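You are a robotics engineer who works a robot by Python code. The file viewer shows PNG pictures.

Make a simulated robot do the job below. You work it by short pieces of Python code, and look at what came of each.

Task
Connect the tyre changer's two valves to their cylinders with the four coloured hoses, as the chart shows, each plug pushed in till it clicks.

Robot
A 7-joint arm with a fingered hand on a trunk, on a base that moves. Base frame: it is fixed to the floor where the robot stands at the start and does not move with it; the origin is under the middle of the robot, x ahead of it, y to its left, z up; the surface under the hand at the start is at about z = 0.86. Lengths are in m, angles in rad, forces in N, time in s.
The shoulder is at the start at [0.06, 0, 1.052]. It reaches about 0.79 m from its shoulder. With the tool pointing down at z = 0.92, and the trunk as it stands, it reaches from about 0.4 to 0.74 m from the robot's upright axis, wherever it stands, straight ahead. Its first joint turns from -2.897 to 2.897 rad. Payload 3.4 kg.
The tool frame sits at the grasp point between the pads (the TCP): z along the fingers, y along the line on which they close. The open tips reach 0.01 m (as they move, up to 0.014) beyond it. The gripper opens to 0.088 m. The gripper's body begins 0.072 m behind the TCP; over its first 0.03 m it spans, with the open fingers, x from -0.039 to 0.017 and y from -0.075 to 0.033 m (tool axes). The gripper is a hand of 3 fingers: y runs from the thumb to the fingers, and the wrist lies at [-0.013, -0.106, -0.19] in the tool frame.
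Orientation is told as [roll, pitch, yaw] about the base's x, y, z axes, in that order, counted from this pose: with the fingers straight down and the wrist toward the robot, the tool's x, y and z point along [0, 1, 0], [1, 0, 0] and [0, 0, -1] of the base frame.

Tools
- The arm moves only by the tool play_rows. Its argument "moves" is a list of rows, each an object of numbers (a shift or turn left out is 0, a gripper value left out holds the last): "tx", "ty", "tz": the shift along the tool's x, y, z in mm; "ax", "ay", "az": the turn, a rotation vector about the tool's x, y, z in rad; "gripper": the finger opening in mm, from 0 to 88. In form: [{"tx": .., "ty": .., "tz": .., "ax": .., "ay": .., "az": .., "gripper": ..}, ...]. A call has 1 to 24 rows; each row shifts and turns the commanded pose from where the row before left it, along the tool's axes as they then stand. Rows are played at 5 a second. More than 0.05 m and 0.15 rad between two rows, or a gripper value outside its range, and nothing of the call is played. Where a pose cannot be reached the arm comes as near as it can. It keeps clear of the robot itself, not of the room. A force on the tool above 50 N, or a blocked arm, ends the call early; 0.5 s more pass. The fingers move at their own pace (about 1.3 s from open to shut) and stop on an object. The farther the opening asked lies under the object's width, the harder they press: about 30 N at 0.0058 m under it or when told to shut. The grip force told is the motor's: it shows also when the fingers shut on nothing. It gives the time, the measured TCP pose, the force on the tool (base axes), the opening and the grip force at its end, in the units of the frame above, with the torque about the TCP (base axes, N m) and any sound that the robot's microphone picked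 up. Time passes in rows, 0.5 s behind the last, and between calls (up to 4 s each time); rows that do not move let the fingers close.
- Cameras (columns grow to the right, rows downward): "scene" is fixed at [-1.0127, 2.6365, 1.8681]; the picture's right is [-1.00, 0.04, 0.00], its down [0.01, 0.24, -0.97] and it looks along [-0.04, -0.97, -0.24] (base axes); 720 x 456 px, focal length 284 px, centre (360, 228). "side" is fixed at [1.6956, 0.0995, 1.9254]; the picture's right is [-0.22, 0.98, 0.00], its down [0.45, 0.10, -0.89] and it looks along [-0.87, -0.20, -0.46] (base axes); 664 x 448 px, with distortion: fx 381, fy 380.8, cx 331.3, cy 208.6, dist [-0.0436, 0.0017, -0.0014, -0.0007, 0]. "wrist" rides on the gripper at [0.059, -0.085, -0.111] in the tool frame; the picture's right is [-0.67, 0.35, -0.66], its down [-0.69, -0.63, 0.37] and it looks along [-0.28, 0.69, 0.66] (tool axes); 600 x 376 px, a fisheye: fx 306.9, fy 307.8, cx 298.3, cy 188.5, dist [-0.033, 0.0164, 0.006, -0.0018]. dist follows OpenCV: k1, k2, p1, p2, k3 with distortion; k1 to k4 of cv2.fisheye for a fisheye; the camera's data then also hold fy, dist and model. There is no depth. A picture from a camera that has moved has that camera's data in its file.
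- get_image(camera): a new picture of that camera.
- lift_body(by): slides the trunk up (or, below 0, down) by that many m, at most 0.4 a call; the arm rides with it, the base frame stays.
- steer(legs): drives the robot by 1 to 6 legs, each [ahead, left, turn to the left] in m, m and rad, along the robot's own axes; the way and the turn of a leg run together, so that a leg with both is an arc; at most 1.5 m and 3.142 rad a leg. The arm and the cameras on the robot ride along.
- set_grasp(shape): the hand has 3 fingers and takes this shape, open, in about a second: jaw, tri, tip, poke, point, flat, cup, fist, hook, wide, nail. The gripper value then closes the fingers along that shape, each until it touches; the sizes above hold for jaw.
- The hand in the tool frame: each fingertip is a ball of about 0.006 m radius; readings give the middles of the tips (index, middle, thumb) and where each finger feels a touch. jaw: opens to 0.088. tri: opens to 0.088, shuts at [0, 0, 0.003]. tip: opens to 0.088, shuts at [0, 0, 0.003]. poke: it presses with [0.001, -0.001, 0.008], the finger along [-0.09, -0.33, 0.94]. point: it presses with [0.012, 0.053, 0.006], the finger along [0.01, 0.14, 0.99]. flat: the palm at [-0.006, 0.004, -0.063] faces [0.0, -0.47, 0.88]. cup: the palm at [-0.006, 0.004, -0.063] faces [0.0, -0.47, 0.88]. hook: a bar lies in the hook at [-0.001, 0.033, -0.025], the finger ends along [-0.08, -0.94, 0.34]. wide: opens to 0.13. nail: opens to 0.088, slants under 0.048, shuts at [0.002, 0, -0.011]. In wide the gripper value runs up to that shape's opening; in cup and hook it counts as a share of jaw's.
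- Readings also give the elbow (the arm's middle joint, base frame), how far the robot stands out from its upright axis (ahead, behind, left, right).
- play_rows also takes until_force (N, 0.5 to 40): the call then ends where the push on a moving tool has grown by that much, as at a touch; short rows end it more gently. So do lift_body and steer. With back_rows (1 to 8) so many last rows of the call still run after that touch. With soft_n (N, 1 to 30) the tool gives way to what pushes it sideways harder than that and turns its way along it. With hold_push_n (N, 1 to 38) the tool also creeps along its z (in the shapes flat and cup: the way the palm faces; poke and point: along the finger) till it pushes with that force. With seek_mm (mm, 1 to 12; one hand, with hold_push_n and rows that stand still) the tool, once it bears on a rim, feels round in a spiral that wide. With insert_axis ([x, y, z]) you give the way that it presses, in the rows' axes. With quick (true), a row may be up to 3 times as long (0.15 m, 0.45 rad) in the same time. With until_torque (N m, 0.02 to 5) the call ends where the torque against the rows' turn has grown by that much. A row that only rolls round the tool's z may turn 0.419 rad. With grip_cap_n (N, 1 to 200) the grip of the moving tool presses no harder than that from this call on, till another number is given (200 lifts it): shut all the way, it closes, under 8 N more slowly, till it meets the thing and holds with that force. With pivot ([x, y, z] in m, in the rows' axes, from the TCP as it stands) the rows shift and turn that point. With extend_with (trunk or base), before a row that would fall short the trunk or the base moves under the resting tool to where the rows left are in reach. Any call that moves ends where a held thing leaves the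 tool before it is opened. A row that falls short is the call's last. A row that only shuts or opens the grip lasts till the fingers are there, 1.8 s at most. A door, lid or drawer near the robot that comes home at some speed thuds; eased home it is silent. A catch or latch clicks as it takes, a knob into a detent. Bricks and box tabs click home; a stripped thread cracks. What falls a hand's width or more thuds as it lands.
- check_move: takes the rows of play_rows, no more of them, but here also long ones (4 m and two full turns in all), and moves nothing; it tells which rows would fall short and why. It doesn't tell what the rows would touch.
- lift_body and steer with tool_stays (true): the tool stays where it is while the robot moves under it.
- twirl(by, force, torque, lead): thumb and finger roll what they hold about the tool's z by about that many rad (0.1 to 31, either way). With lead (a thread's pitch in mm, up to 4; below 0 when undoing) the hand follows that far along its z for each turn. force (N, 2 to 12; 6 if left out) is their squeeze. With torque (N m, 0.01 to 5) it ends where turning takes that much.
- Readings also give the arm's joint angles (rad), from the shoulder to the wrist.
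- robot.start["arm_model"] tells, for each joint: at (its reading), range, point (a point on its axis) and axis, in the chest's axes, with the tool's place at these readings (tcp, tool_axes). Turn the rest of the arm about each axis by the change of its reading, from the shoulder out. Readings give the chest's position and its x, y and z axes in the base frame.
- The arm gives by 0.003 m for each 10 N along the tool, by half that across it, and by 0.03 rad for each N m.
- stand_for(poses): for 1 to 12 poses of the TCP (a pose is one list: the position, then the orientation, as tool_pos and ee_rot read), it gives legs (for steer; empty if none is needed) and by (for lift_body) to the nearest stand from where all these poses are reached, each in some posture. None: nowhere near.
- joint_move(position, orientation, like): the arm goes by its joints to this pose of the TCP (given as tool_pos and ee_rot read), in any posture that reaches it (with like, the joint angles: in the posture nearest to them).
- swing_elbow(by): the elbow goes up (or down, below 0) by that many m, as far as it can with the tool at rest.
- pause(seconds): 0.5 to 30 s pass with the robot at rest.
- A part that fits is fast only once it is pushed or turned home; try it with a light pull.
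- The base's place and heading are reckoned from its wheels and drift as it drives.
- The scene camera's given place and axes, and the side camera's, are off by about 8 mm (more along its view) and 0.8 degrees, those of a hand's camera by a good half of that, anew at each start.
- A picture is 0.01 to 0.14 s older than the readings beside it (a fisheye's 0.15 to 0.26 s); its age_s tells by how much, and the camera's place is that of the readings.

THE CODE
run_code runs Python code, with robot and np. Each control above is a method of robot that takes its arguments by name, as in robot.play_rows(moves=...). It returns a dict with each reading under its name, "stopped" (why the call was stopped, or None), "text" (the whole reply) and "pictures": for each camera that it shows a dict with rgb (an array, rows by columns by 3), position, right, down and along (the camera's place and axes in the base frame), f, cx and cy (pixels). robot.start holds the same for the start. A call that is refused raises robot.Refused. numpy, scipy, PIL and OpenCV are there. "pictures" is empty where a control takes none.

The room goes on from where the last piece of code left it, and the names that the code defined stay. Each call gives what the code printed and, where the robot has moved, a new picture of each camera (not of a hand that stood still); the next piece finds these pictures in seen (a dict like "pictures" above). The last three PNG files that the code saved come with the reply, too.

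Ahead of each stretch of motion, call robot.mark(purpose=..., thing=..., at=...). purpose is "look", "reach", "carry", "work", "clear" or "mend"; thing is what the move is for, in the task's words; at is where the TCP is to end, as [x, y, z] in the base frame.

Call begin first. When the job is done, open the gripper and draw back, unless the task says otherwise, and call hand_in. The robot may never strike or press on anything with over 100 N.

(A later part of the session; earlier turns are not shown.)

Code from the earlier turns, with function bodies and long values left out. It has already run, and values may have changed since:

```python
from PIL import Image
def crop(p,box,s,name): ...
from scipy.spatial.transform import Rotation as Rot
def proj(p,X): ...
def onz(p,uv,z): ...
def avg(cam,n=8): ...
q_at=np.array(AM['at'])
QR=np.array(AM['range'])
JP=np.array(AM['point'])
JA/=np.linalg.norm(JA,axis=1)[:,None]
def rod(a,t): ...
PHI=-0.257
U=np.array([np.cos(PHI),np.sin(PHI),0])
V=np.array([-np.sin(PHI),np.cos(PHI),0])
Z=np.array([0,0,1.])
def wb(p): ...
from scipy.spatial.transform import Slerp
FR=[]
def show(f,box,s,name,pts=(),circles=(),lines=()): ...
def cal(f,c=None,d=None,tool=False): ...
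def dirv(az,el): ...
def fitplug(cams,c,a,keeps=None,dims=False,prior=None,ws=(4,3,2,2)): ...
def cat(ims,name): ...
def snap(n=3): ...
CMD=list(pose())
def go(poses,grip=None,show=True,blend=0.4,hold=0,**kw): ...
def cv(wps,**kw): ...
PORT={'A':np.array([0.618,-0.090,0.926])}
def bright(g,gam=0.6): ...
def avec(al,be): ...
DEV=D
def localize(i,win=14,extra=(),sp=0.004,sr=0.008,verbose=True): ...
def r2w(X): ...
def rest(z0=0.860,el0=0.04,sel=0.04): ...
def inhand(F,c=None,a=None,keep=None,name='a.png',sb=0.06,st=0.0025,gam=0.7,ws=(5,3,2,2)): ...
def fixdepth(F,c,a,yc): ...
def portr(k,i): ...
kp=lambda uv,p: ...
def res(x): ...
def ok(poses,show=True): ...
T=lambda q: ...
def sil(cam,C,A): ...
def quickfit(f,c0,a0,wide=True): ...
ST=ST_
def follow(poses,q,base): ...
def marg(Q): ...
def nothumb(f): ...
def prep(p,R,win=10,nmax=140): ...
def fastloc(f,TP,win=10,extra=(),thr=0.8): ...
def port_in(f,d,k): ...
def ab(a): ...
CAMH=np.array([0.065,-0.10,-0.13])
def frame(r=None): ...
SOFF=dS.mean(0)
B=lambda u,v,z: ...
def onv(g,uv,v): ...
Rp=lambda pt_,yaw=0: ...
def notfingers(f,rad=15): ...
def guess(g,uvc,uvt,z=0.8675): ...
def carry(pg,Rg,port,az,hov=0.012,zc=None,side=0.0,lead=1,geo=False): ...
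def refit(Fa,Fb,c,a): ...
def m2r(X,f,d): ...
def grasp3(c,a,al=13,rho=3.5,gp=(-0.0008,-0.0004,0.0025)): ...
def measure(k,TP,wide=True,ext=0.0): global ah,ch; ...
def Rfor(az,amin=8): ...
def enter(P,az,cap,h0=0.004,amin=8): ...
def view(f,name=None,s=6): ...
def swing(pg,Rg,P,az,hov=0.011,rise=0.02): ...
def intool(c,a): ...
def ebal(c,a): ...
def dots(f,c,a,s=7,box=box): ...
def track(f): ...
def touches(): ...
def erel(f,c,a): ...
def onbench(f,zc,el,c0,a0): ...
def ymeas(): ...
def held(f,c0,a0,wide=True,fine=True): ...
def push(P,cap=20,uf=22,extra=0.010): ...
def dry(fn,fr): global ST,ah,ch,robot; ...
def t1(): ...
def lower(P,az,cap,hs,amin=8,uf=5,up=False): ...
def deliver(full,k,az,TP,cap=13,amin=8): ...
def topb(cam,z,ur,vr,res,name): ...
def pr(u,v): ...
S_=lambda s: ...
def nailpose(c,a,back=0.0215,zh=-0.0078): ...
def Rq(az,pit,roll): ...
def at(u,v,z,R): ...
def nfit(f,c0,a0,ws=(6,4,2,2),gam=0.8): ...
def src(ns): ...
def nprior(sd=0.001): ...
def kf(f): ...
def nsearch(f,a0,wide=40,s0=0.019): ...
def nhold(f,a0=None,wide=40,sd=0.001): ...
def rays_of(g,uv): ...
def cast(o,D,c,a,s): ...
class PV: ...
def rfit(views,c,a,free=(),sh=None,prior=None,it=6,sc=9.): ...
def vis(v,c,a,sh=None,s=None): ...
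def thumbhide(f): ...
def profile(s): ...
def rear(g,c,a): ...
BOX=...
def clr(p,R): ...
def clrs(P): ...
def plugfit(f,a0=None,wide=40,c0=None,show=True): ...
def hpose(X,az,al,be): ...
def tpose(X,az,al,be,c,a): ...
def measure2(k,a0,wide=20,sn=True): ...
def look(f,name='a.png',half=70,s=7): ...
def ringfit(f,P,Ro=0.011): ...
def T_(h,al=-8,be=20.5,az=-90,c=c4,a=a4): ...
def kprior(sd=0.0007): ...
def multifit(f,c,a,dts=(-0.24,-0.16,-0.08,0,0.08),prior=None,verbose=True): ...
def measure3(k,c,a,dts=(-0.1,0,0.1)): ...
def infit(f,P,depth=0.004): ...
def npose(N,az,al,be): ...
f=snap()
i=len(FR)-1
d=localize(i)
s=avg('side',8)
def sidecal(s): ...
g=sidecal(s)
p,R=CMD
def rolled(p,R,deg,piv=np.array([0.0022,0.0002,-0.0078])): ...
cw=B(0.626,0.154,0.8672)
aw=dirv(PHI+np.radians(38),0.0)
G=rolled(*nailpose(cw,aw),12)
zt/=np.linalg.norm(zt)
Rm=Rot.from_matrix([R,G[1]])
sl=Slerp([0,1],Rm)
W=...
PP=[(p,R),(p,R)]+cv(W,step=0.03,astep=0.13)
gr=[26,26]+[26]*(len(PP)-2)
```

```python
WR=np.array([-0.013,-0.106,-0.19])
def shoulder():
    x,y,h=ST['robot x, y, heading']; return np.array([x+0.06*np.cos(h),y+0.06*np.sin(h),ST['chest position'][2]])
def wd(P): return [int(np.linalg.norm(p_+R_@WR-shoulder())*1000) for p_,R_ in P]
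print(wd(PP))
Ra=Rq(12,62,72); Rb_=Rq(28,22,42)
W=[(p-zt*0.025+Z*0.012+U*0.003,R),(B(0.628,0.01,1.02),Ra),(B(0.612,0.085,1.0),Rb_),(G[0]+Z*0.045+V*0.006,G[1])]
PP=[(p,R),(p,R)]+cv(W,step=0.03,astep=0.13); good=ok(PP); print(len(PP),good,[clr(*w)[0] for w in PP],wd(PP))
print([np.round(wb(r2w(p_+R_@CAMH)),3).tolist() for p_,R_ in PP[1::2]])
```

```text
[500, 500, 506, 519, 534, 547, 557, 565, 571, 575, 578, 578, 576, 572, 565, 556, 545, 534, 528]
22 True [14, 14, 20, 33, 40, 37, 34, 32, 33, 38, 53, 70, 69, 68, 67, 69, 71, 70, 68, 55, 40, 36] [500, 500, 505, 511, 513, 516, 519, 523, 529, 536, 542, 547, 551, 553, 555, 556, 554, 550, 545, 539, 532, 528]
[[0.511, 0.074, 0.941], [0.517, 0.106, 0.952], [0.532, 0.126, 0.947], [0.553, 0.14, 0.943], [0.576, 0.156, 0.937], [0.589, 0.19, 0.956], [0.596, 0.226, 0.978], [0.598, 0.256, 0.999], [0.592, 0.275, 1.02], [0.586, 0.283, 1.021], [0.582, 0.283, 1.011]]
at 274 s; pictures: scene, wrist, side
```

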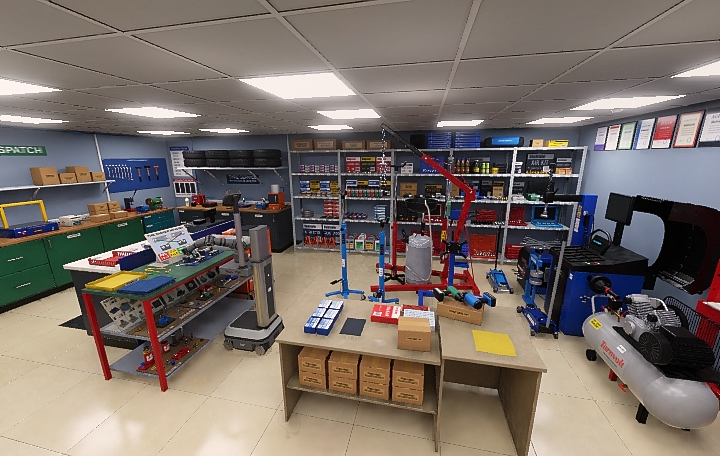

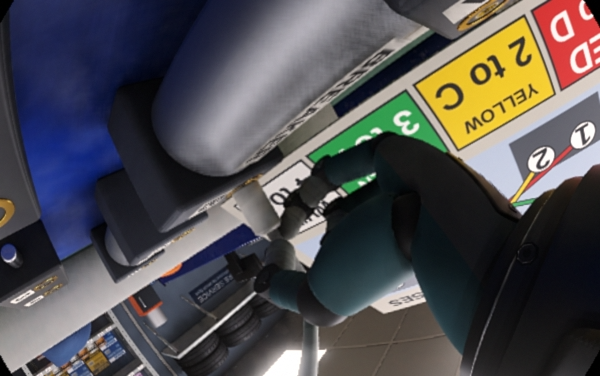

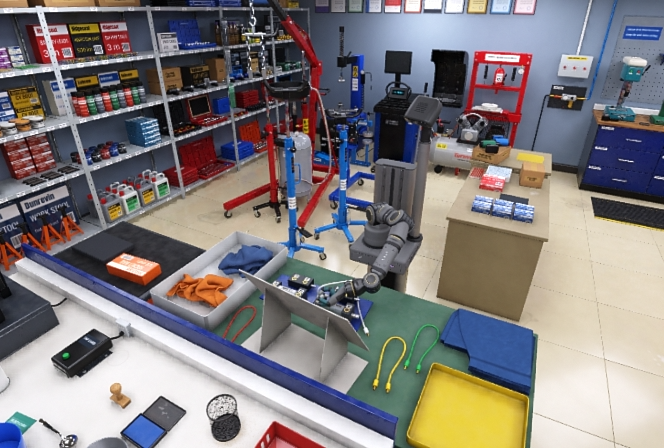

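```python
robot.mark(purpose='clear',thing='white hose plug in port B',at=[float(x) for x in PP[4][0]])
r=go(PP[1:5],grip=26,show=False,blend=0); print(r['contact_force'],r['stopped'])
if not r['stopped'] and np.linalg.norm(r['contact_force'])<3:
    robot.mark(purpose='reach',thing='white hose behind its free plug',at=[float(x) for x in G[0]])
    r=go(PP[5:],grip=[26]*6+[19]*(len(PP)-11),hold=1)
f=snap(); F9=f
Image.fromarray(f['rgb']).resize((1200,752),Image.LANCZOS).save('w.png')
s=avg('side',4); crop(s,(280,230,460,350),6,'s.png')
```

```text
at [ 0.6063 -0.1776  0.9892] off mm [ 0.7  0.9 -0.5] rot [-0.001  0.001 -0.001]
[-1.0, 0.0, 0.5] None
time_s: 280.3
contact_force: [0.9, 0.6, -0.4]
moment: [0.01, 0.0, 0.0]
finger_gap: 0.0192
grasp_force: 0.0
fingertips: [[0.002, 0.0159, -0.0107], [-0.008, -0.0035, -0.0388], [0.0017, -0.0162, -0.0123]]
joint angles: [2.168, -1.147, 2.276, 1.044, -0.094, 1.031, 1.52]
elbow: [0.2544, 0.0978, 1.1421]
at [ 0.6261 -0.0169  0.9053] off mm [ 0.4 -0.1  0.7] rot [ 0.001 -0.001 -0.002]
at 280 s; pictures: scene, wrist, side, w.png, s.png
```

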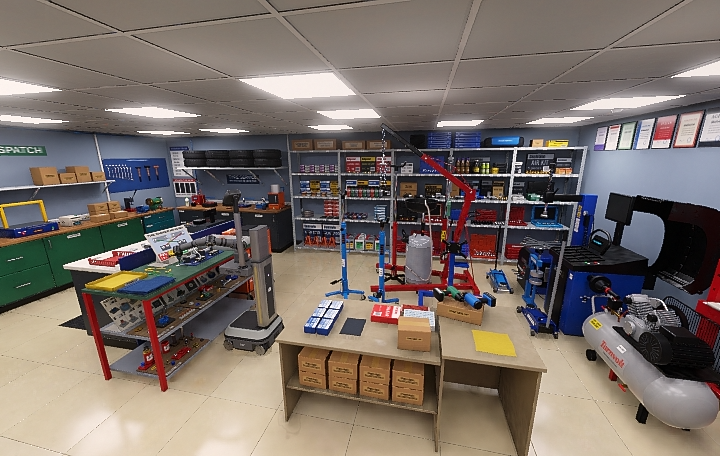

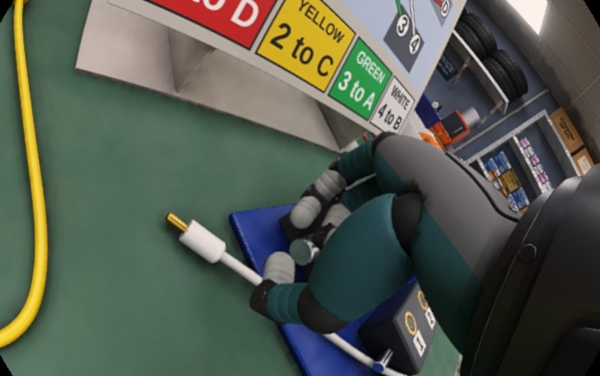

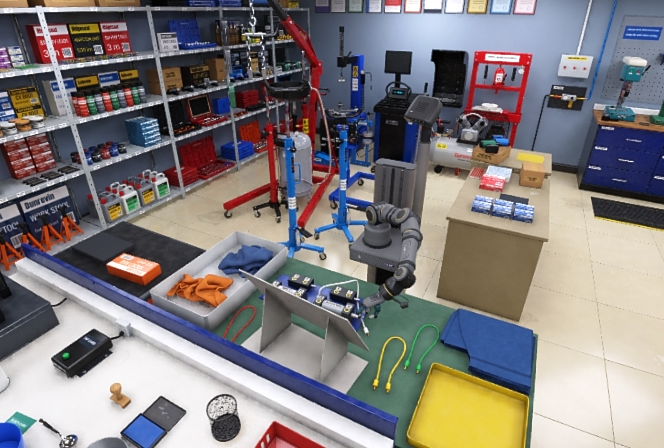

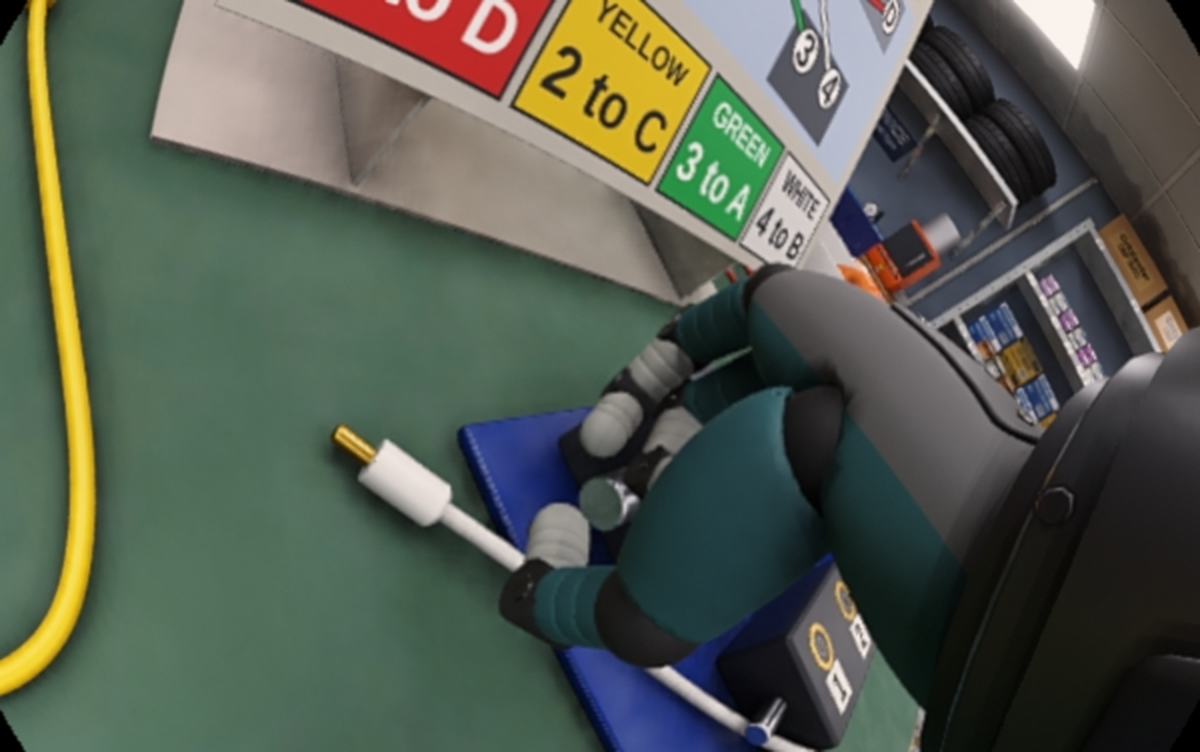

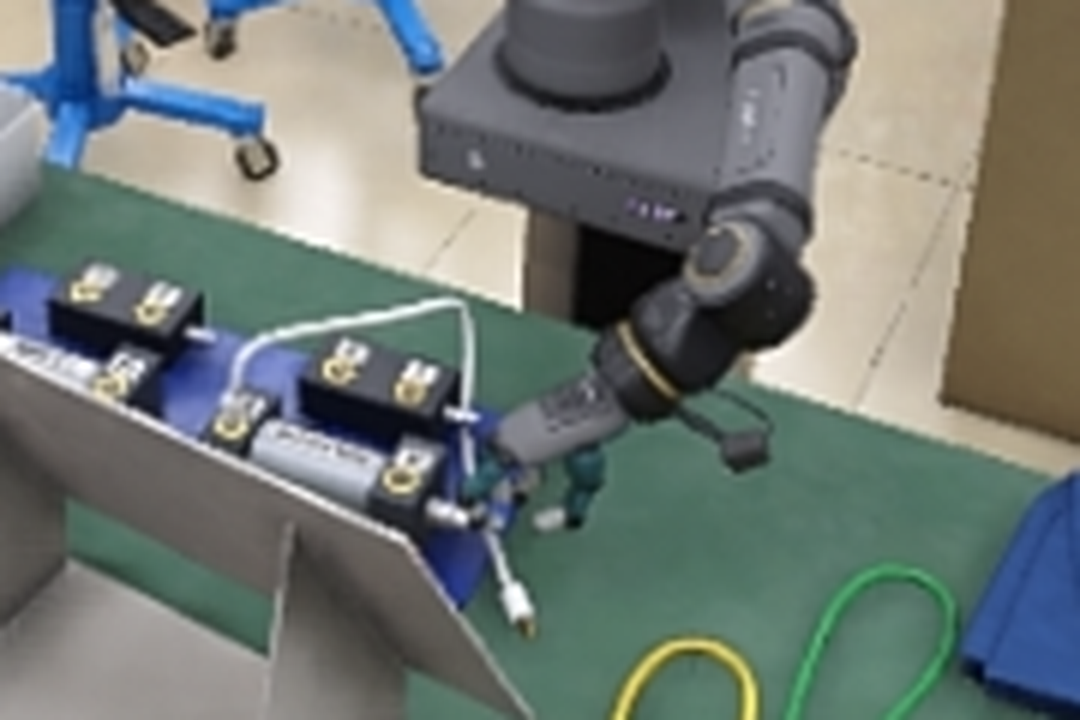

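```python
def benchfit(f,uvc,uvt,z=0.8675,hide=(),gam=1.3):
    g=cal(f); c,a=guess(g,uvc,uvt,z); c,a,_=fitplug([g],c,a,prior=rest(z-0.0075,0.02,0.06),ws=(6,4,2,2))
    for k in range(2):
        v=PV(g,c,a,hide=list(hide)+rear(g,c,a),sig=0.6,gam=gam); c,a,sh,sd,rms=rfit([v],c,a,it=6)
    f['v']=v; print('plug',np.round(wb(r2w(c)),4),'bearing %.1f el %.1f'%(np.degrees(np.arctan2(a[1],a[0])-PHI),np.degrees(np.arcsin(a[2]))),'rms %.1f'%rms); return c,a
cw,aw=benchfit(F9,(203,241),(169,217)); cat(vis(F9['v'],cw,aw),'a.png')
d=localize(len(FR)-1)
g=cal(F9); rodend=onz(g,(301,251),0.895); print('rod end',np.round(wb(r2w(rodend)),4), np.round(onz(g,(240,268),0.868)-cw,4))
def fingers(p,R,gap=19):
    o=gap/2000
    pts=[((0.002,0.0065+o,-0.011),0.006),((0.003,0.016+o,-0.02),0.007),((0.004,0.026+o*.8,-0.036),0.008),((0.004,0.028+o*.5,-0.052),0.009),((0.002,-0.0065-o,-0.012),0.006),((0.002,-0.02-o,-0.018),0.008)]
    return [(p+R@np.array(x),r) for x,r in pts]
def fclr(p,R,gap=19):
    out=[]
    for X,r in fingers(p,R,gap):
        q=wb(r2w(X))
        for b,(bu,bv,bz) in BOX.items():
            if b!='bench': out.append((round((np.linalg.norm([max(lo-t,0,t-hi) for t,(lo,hi) in zip(q,(bu,bv,bz))])-r)*1000,1),b))
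    return min(out)
for rl in (0,6,12): G=rolled(*nailpose(cw,aw),rl); print(rl,np.round(G[0],4),fclr(*G),clr(*G),[round((X[2]-r)*1000,1) for X,r in fingers(*G)])
show(bright(g,0.7),(230,120,400,340),5,'b.png',circles=fingers(F9['tp'],F9['tR']))
```

```text
fit n [57] rms px 0.38 sd mm/mrad [ 0.1  0.3  0.4 15.8 20.5]
plug [0.6293 0.1596 0.8679] bearing 41.2 el -4.1 rms 2.9
localized 474 inl 457 med px 0.21 dev [ -1.1   0.9   1.6 -11.6   5.6   2.3] sd [0.2 0.2 0.2 0.5 0.9 0.8] extra []
rod end [0.605  0.1151 0.895 ] [-0.024  -0.0134  0.0001]
0 [ 0.6282 -0.0179  0.8618] (np.float64(9.0), 'rAB') (7, 'fing', 'rAB') [np.float64(866.6), np.float64(874.5), np.float64(889.4), np.float64(904.4), np.float64(867.6), np.float64(871.6)]
6 [ 0.6286 -0.0186  0.8618] (np.float64(9.7), 'rAB') (9, 'fing', 'rAB') [np.float64(868.2), np.float64(877.1), np.float64(892.7), np.float64(907.5), np.float64(865.9), np.float64(868.4)]
12 [ 0.629  -0.0194  0.8619] (np.float64(11.0), 'rAB') (11, 'fing', 'rAB') [np.float64(869.8), np.float64(879.5), np.float64(895.7), np.float64(910.1), np.float64(864.2), np.float64(865.2)]
at 280 s; pictures: a.png, b.png
```

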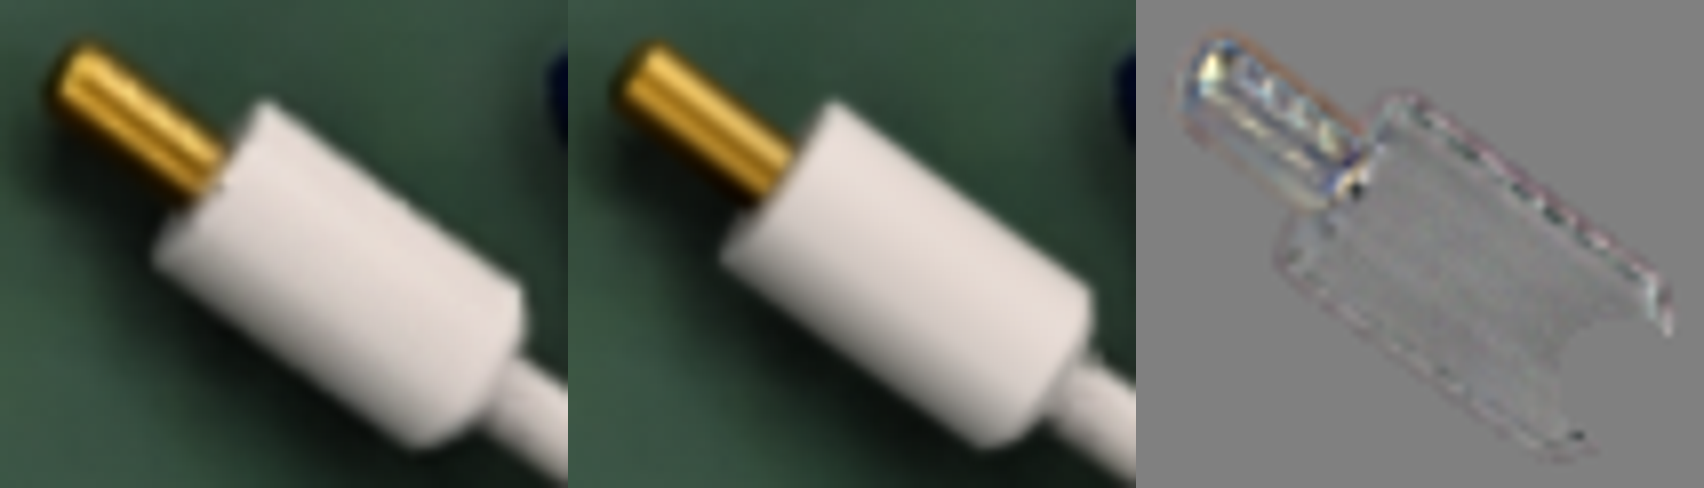

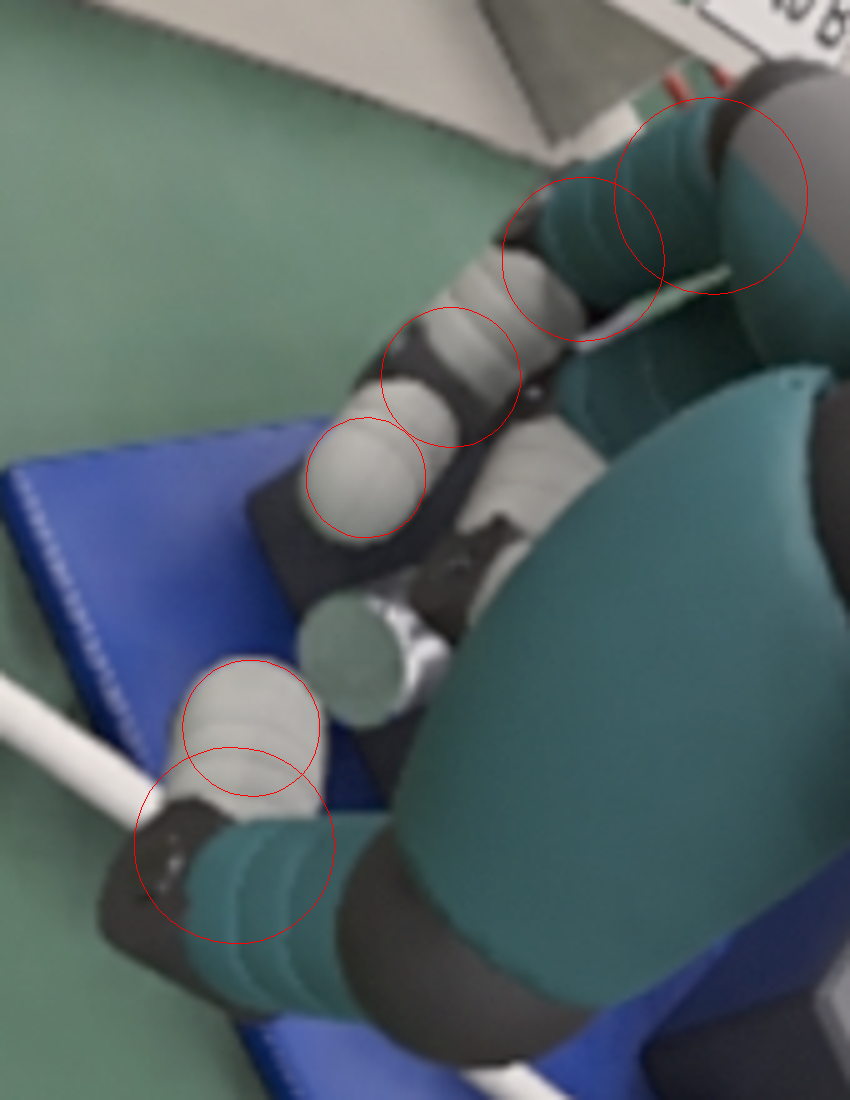

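```python
def sync(f): CMD[:]=[f['tp'].copy(),f['tR'].copy()]
sync(F9); G=rolled(*nailpose(cw,aw),5)
PP=cv([(G[0]+Z*0.02+V*0.001,G[1]),G],step=0.012,astep=0.06); print(len(PP),[fclr(*w)[0] for w in PP])
r=go(PP,until_force=4,hold=0)
f=snap(); F10=f; g=cal(f,tool=True)
c=np.array([0.0237,0.0002,-0.0078]); a=avec(0,0)
c,a,_=fitplug([bright(g,0.8)],c,a,ws=(6,4,2,2))
for k in range(2):
    v=PV(g,c,a,hide=rear(g,c,a),sig=0.6,gam=1.3); c,a,sh,sd,rms=rfit([v],c,a,it=6)
print(np.round(c*1000,1),ab(a),'at nails',np.round((c+a*(0.002-c[0])/a[0])*1000,1),rms)
dots(f,c,a,6,(190,140,360,310)).save('a.png')
```

```text
6 [np.float64(21.6), np.float64(17.7), np.float64(13.1), np.float64(11.9), np.float64(10.1), np.float64(9.5)]
time_s: 282.6
contact_force: [0.7, -0.1, -0.4]
moment: [0.0, -0.03, -0.04]
finger_gap: 0.0192
grasp_force: 0.0
fingertips: [[0.002, 0.0159, -0.0107], [-0.008, -0.0035, -0.0388], [0.0017, -0.0162, -0.0123]]
joint angles: [2.248, -1.243, 2.285, 0.949, 0.079, 1.03, 1.353]
elbow: [0.2736, 0.087, 1.1172]
at [ 0.6292 -0.0191  0.8607] off mm [ 0.6 -0.6 -1.1] rot [ 0.001 -0.001 -0.   ]
fit n [57] rms px 0.3 sd mm/mrad [ 0.2  0.4  0.5 18.6 25. ]
[22.7  1.7 -8.8] [-2.3 -1.9] at nails [ 2.   2.4 -8. ] 3.2702726985986446
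at 283 s; pictures: scene, wrist, side, a.png
```

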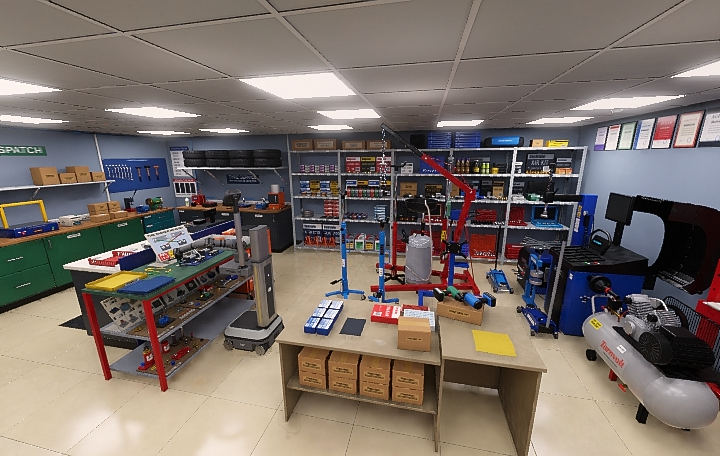

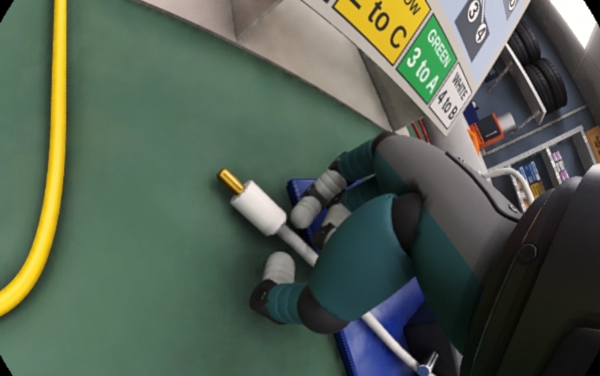

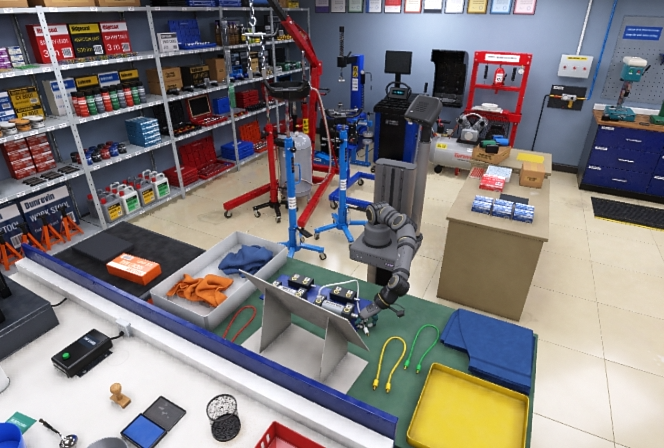

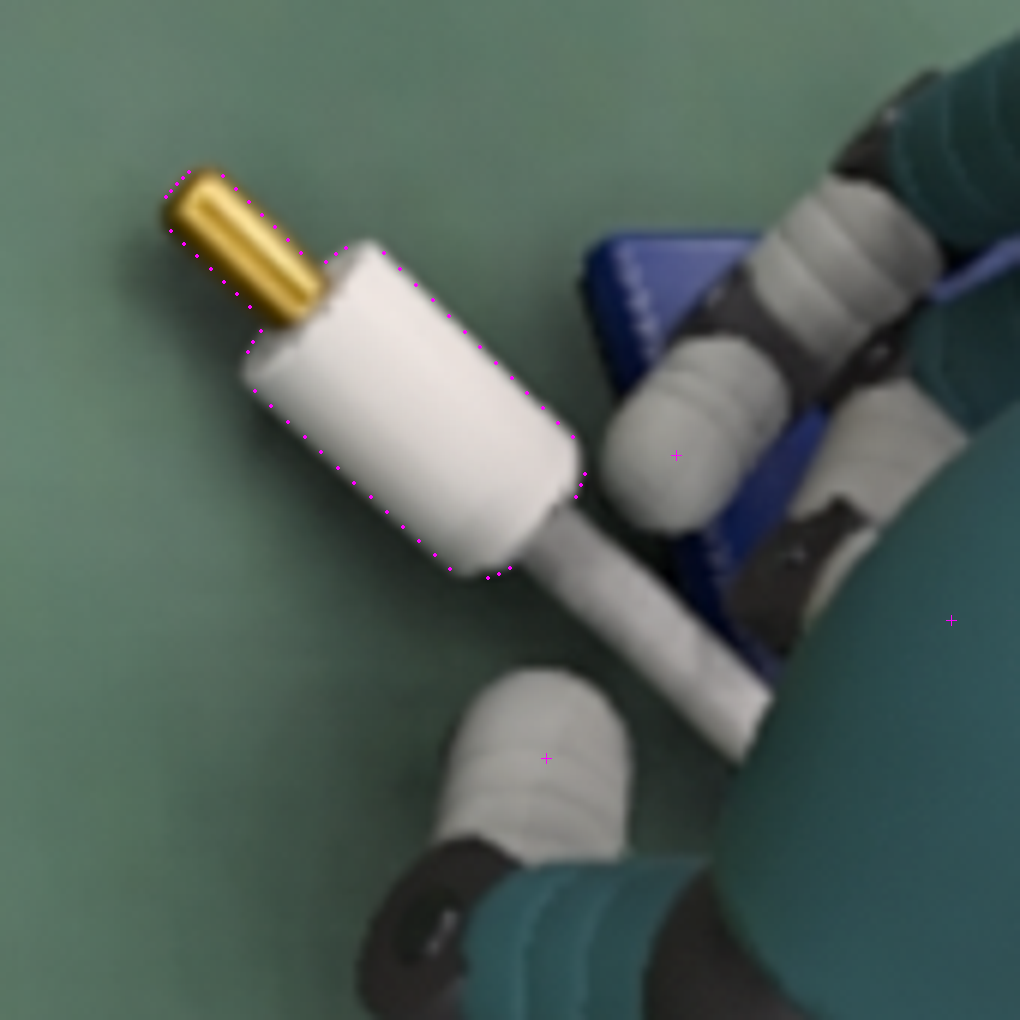

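```python
p,R=CMD
r=go([(p,R)],grip=0,grip_cap_n=8,hold=1,blend=0)
f=snap(); F11=f; c,a=plugfit(f,avec(-2,0),12)
dots(f,c,a,6,(190,140,360,310)).save('a.png')
```

```text
time_s: 284.3
contact_force: [-0.4, -0.3, 0.7]
mean force: [-0.12, -0.05, 0.3]
moment: [-0.04, -0.02, 0.0]
finger_gap: 0.0004
grasp_force: 8.2
fingertips: [[0.0072, 0.0053, -0.0089], [-0.0066, -0.0031, -0.0432], [0.0029, -0.0103, -0.0107]]
joint angles: [2.248, -1.243, 2.285, 0.951, 0.079, 1.03, 1.353]
elbow: [0.2736, 0.087, 1.1172]
at [ 0.629  -0.0191  0.861 ] off mm [ 0.2 -0.4 -0.4] rot [ 0.    -0.001 -0.   ]
settled by [0.2 0.2 0. ]
search [-2.  -9.  20.5  0.5 -0.5] 35.6
fit n [53] rms px 0.24 sd mm/mrad [ 0.1  0.3  0.5 11.6 18.1]
plug [ 23.5  -6.6 -10.1] [ -2.3 -10.4] tip [ 48.1 -11.1 -11.1] at nails [ 3.  -2.8 -9.3] rms 3.2 sd [0.3 6.6] axis(bench) [ 0.62  0.78 -0.05]
at 285 s; pictures: scene, wrist, side, a.png
```

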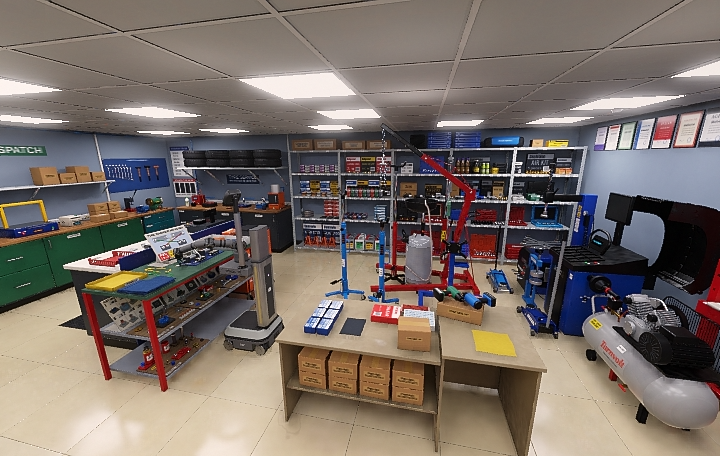

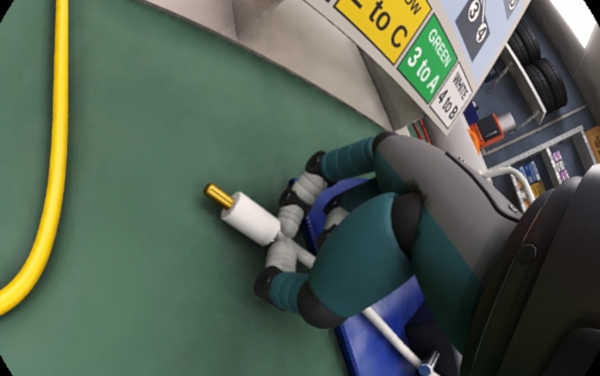

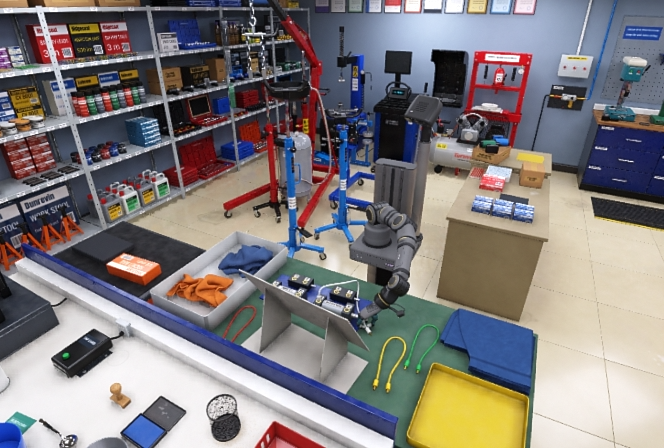

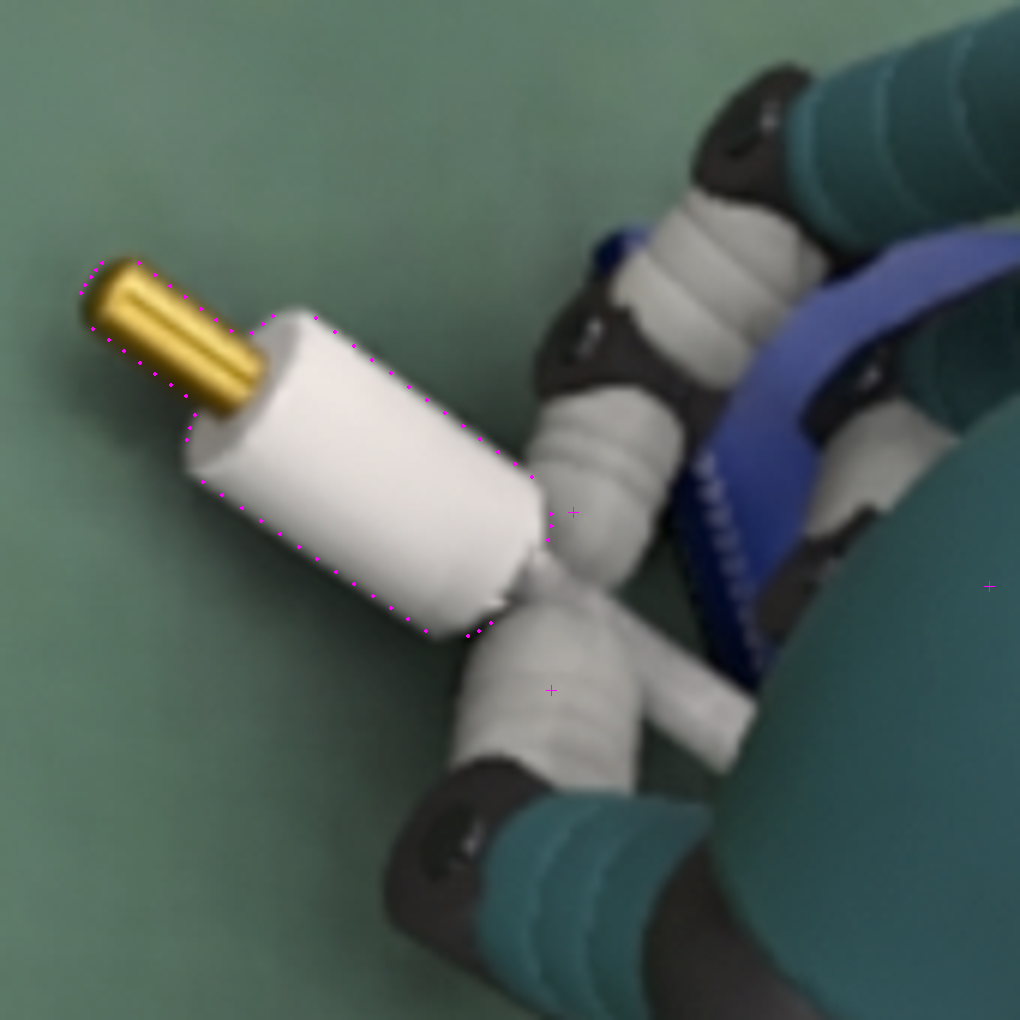

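```python
p,R=CMD
P4r=port_in(F9,DEV[[i for i,x in enumerate(FR) if x is F9][0]],'4')
W1=[(p+Z*0.010+V*0.004,R),at(0.585,0.178,0.895,Rq(42,-5,12)),at(0.555,0.185,0.935,Rq(40,-8,26))]
W2=[at(0.525,0.16,0.99,Rq(25,0,48)),at(0.48,0.10,1.035,Rq(8,40,72)),hpose(B(0.45,0.0,0.99),-92,5,5),hpose(B(0.465,-0.13,0.975),-98,10,0),hpose(B(0.523,-0.224,0.935),-100,12,-3)]
PP=cv(W1+W2,step=0.028,astep=0.12); print(len(PP),ok(PP),[clr(*w)[0] for w in PP],wd(PP))
P1=cv(W1,step=0.022,astep=0.1)
robot.mark(purpose='carry',thing='white hose free plug to port 4',at=[float(x) for x in W2[-1][0]])
r=go(P1,hold=1)
f=snap(); F12=f; c,a=plugfit(f,a,30)
dots(f,c,a,6,(170,130,360,310)).save('a.png')
s=avg('side',4); crop(s,(280,230,460,350),6,'s.png')
```

```text
33 True [15, 34, 44, 60, 74, 86, 97, 106, 113, 114, 111, 105, 98, 90, 79, 72, 74, 76, 81, 87, 94, 101, 109, 114, 112, 109, 106, 97, 85, 69, 52, 40, 33] [539, 515, 497, 488, 486, 494, 503, 510, 516, 514, 511, 506, 501, 494, 486, 474, 457, 440, 424, 409, 395, 381, 369, 358, 349, 342, 339, 339, 343, 352, 366, 383, 393]
time_s: 286.8
contact_force: [-0.3, 1.0, 0.1]
moment: [0.0, 0.03, 0.02]
finger_gap: 0.0
grasp_force: 8.4
fingertips: [[0.0061, 0.0045, -0.0092], [-0.0076, -0.0024, -0.0489], [0.0029, -0.0103, -0.0107]]
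joint angles: [1.721, -1.203, 1.99, 1.393, -0.101, 0.908, 1.77]
elbow: [0.1785, 0.1708, 1.1319]
at [0.5836 0.0318 0.9295] off mm [-1.4  0.9  0.2] rot [0.002 0.002 0.005]
search [ -7.3 -17.4  21.    0.5  -1. ] 33.7
fit n [51] rms px 0.32 sd mm/mrad [ 0.2  0.3  0.5  9.  15.4]
plug [ 22.9  -8.3 -10.5] [ -6.8 -17.3] tip [ 46.6 -15.7 -13.3] at nails [ 3.  -2.  -8.1] rms 3.9 sd [0.3 6. ] axis(bench) [0.51 0.85 0.1 ]
at 292 s; pictures: scene, wrist, side, a.png, s.png
```

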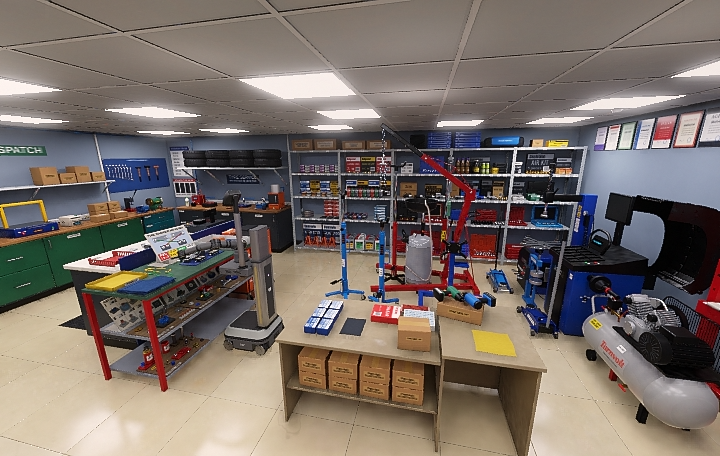

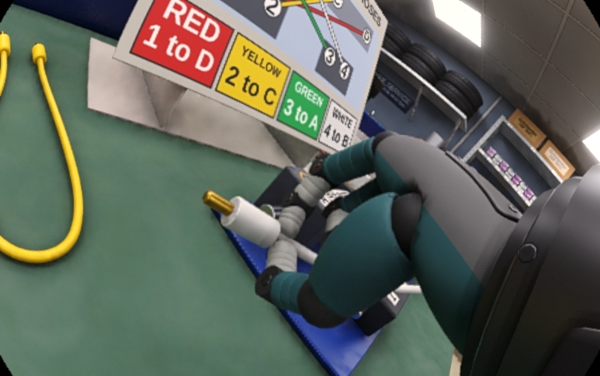

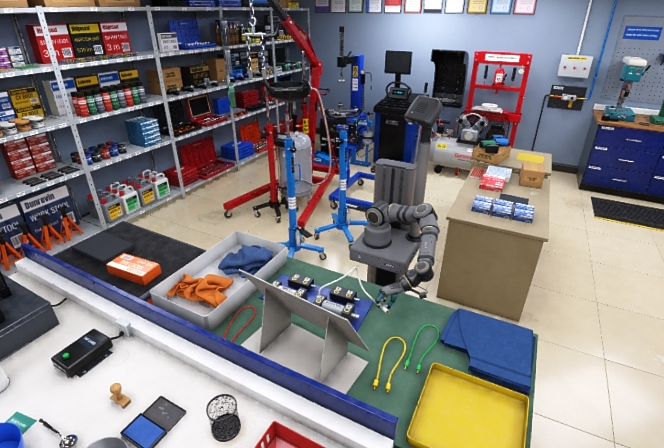

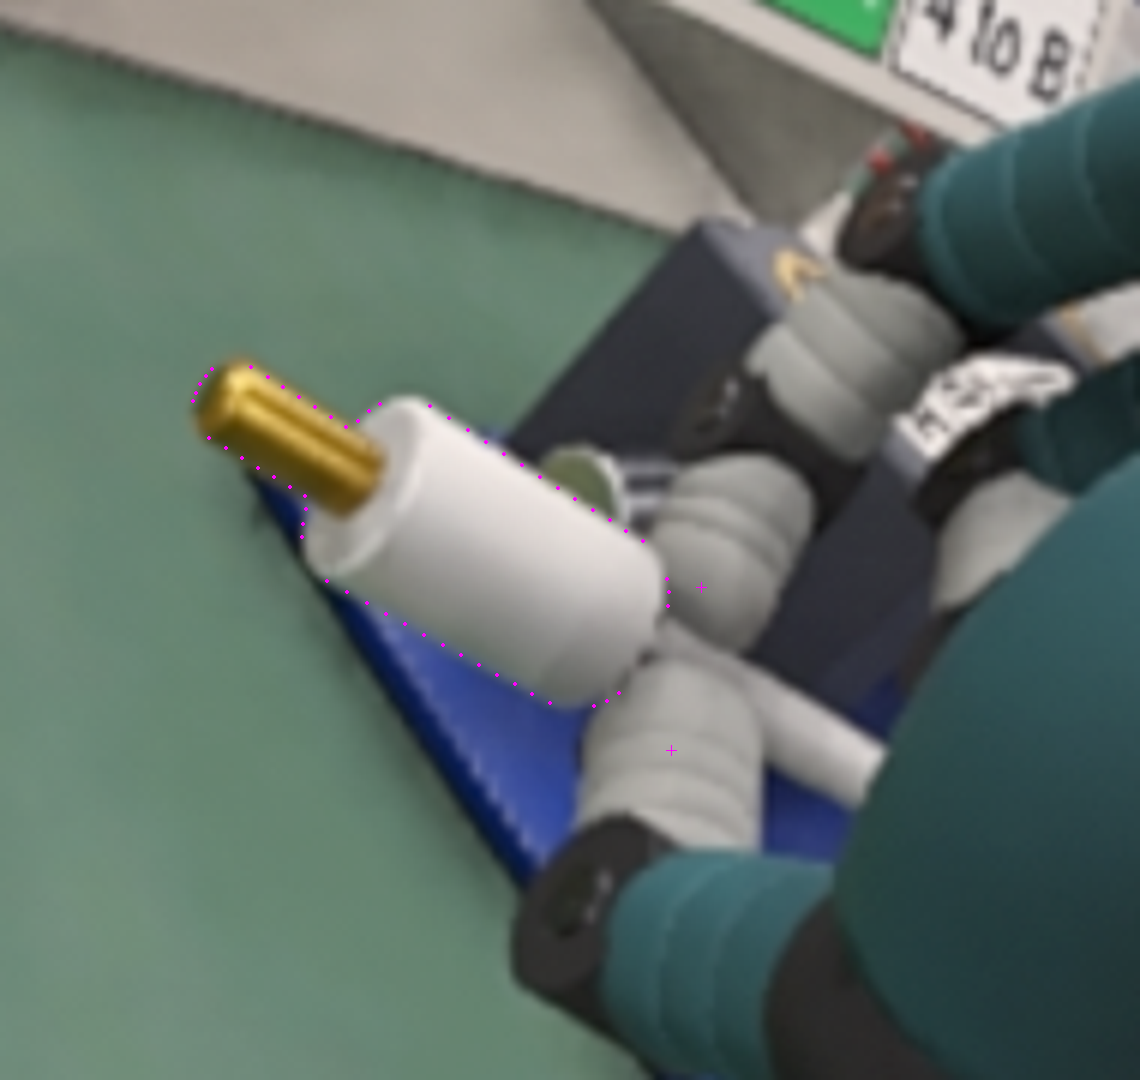

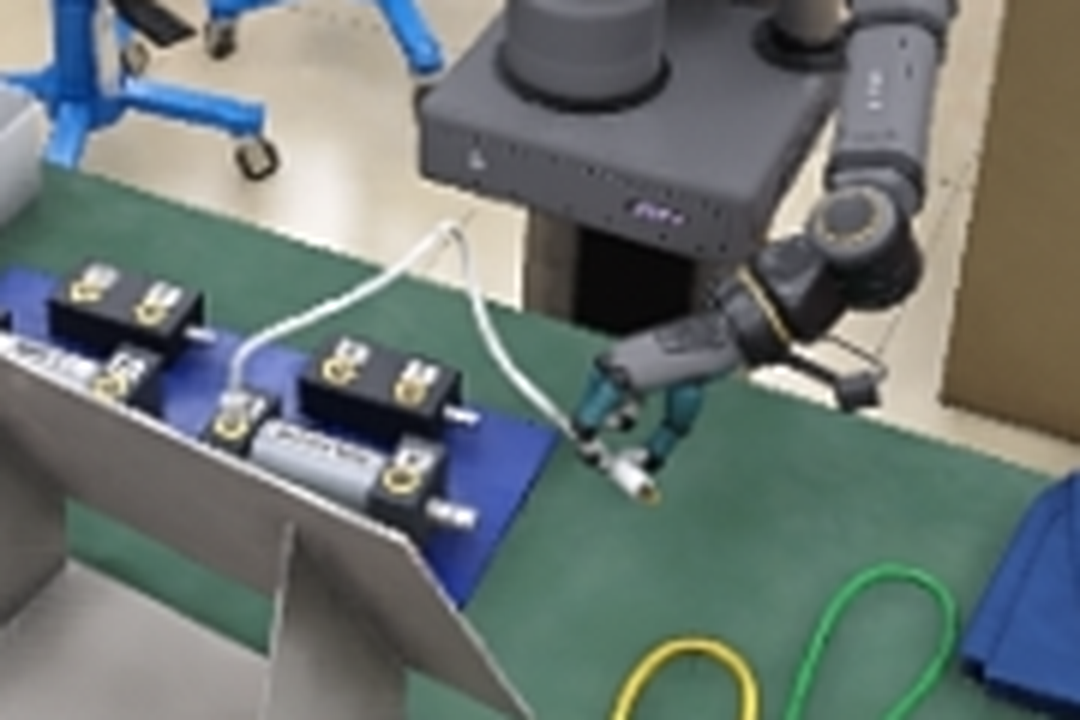

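```python
W2=[at(0.525,0.16,0.99,Rq(28,0,48)),at(0.485,0.10,1.03,Rq(12,45,72)),hpose(B(0.455,0.0,0.985),-92,5,12),hpose(B(0.465,-0.12,0.972),-100,8,10),hpose(B(0.505,-0.205,0.95),-105,10,3)]
PP=cv(W2,step=0.03,astep=0.13); good=ok(PP); print(len(PP),good,[clr(*w)[0] for w in PP],wd(PP))
if good:
    r=go(PP,hold=1)
    f=snap(); F13=f
    Image.fromarray(bright(f,0.7)['rgb']).resize((1200,752),Image.LANCZOS).save('w.png')
    s=avg('side',4); crop(s,(260,220,440,340),6,'s.png')
```

```text
27 True [78, 91, 102, 110, 115, 111, 105, 98, 90, 81, 69, 69, 73, 79, 86, 94, 102, 111, 107, 106, 104, 102, 104, 91, 73, 54, 47] [485, 492, 498, 504, 504, 501, 498, 493, 487, 480, 471, 457, 441, 427, 414, 401, 390, 379, 370, 362, 355, 351, 353, 358, 369, 384, 393]
time_s: 303.2
contact_force: [-0.1, -0.7, -1.2]
moment: [0.01, 0.02, -0.01]
finger_gap: 0.0001
grasp_force: 8.0
fingertips: [[0.002, 0.0048, -0.0089], [-0.0076, -0.0024, -0.0489], [0.0027, -0.0093, -0.0118]]
joint angles: [2.162, -1.019, 1.969, 1.885, -0.972, 0.574, 0.738]
elbow: [0.2465, 0.0847, 1.1781]
at [ 0.4364 -0.3355  0.9954] off mm [ 0.6 -0.4 -0.2] rot [-0.002  0.001 -0.002]
at 303 s; pictures: scene, wrist, side, w.png, s.png
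```

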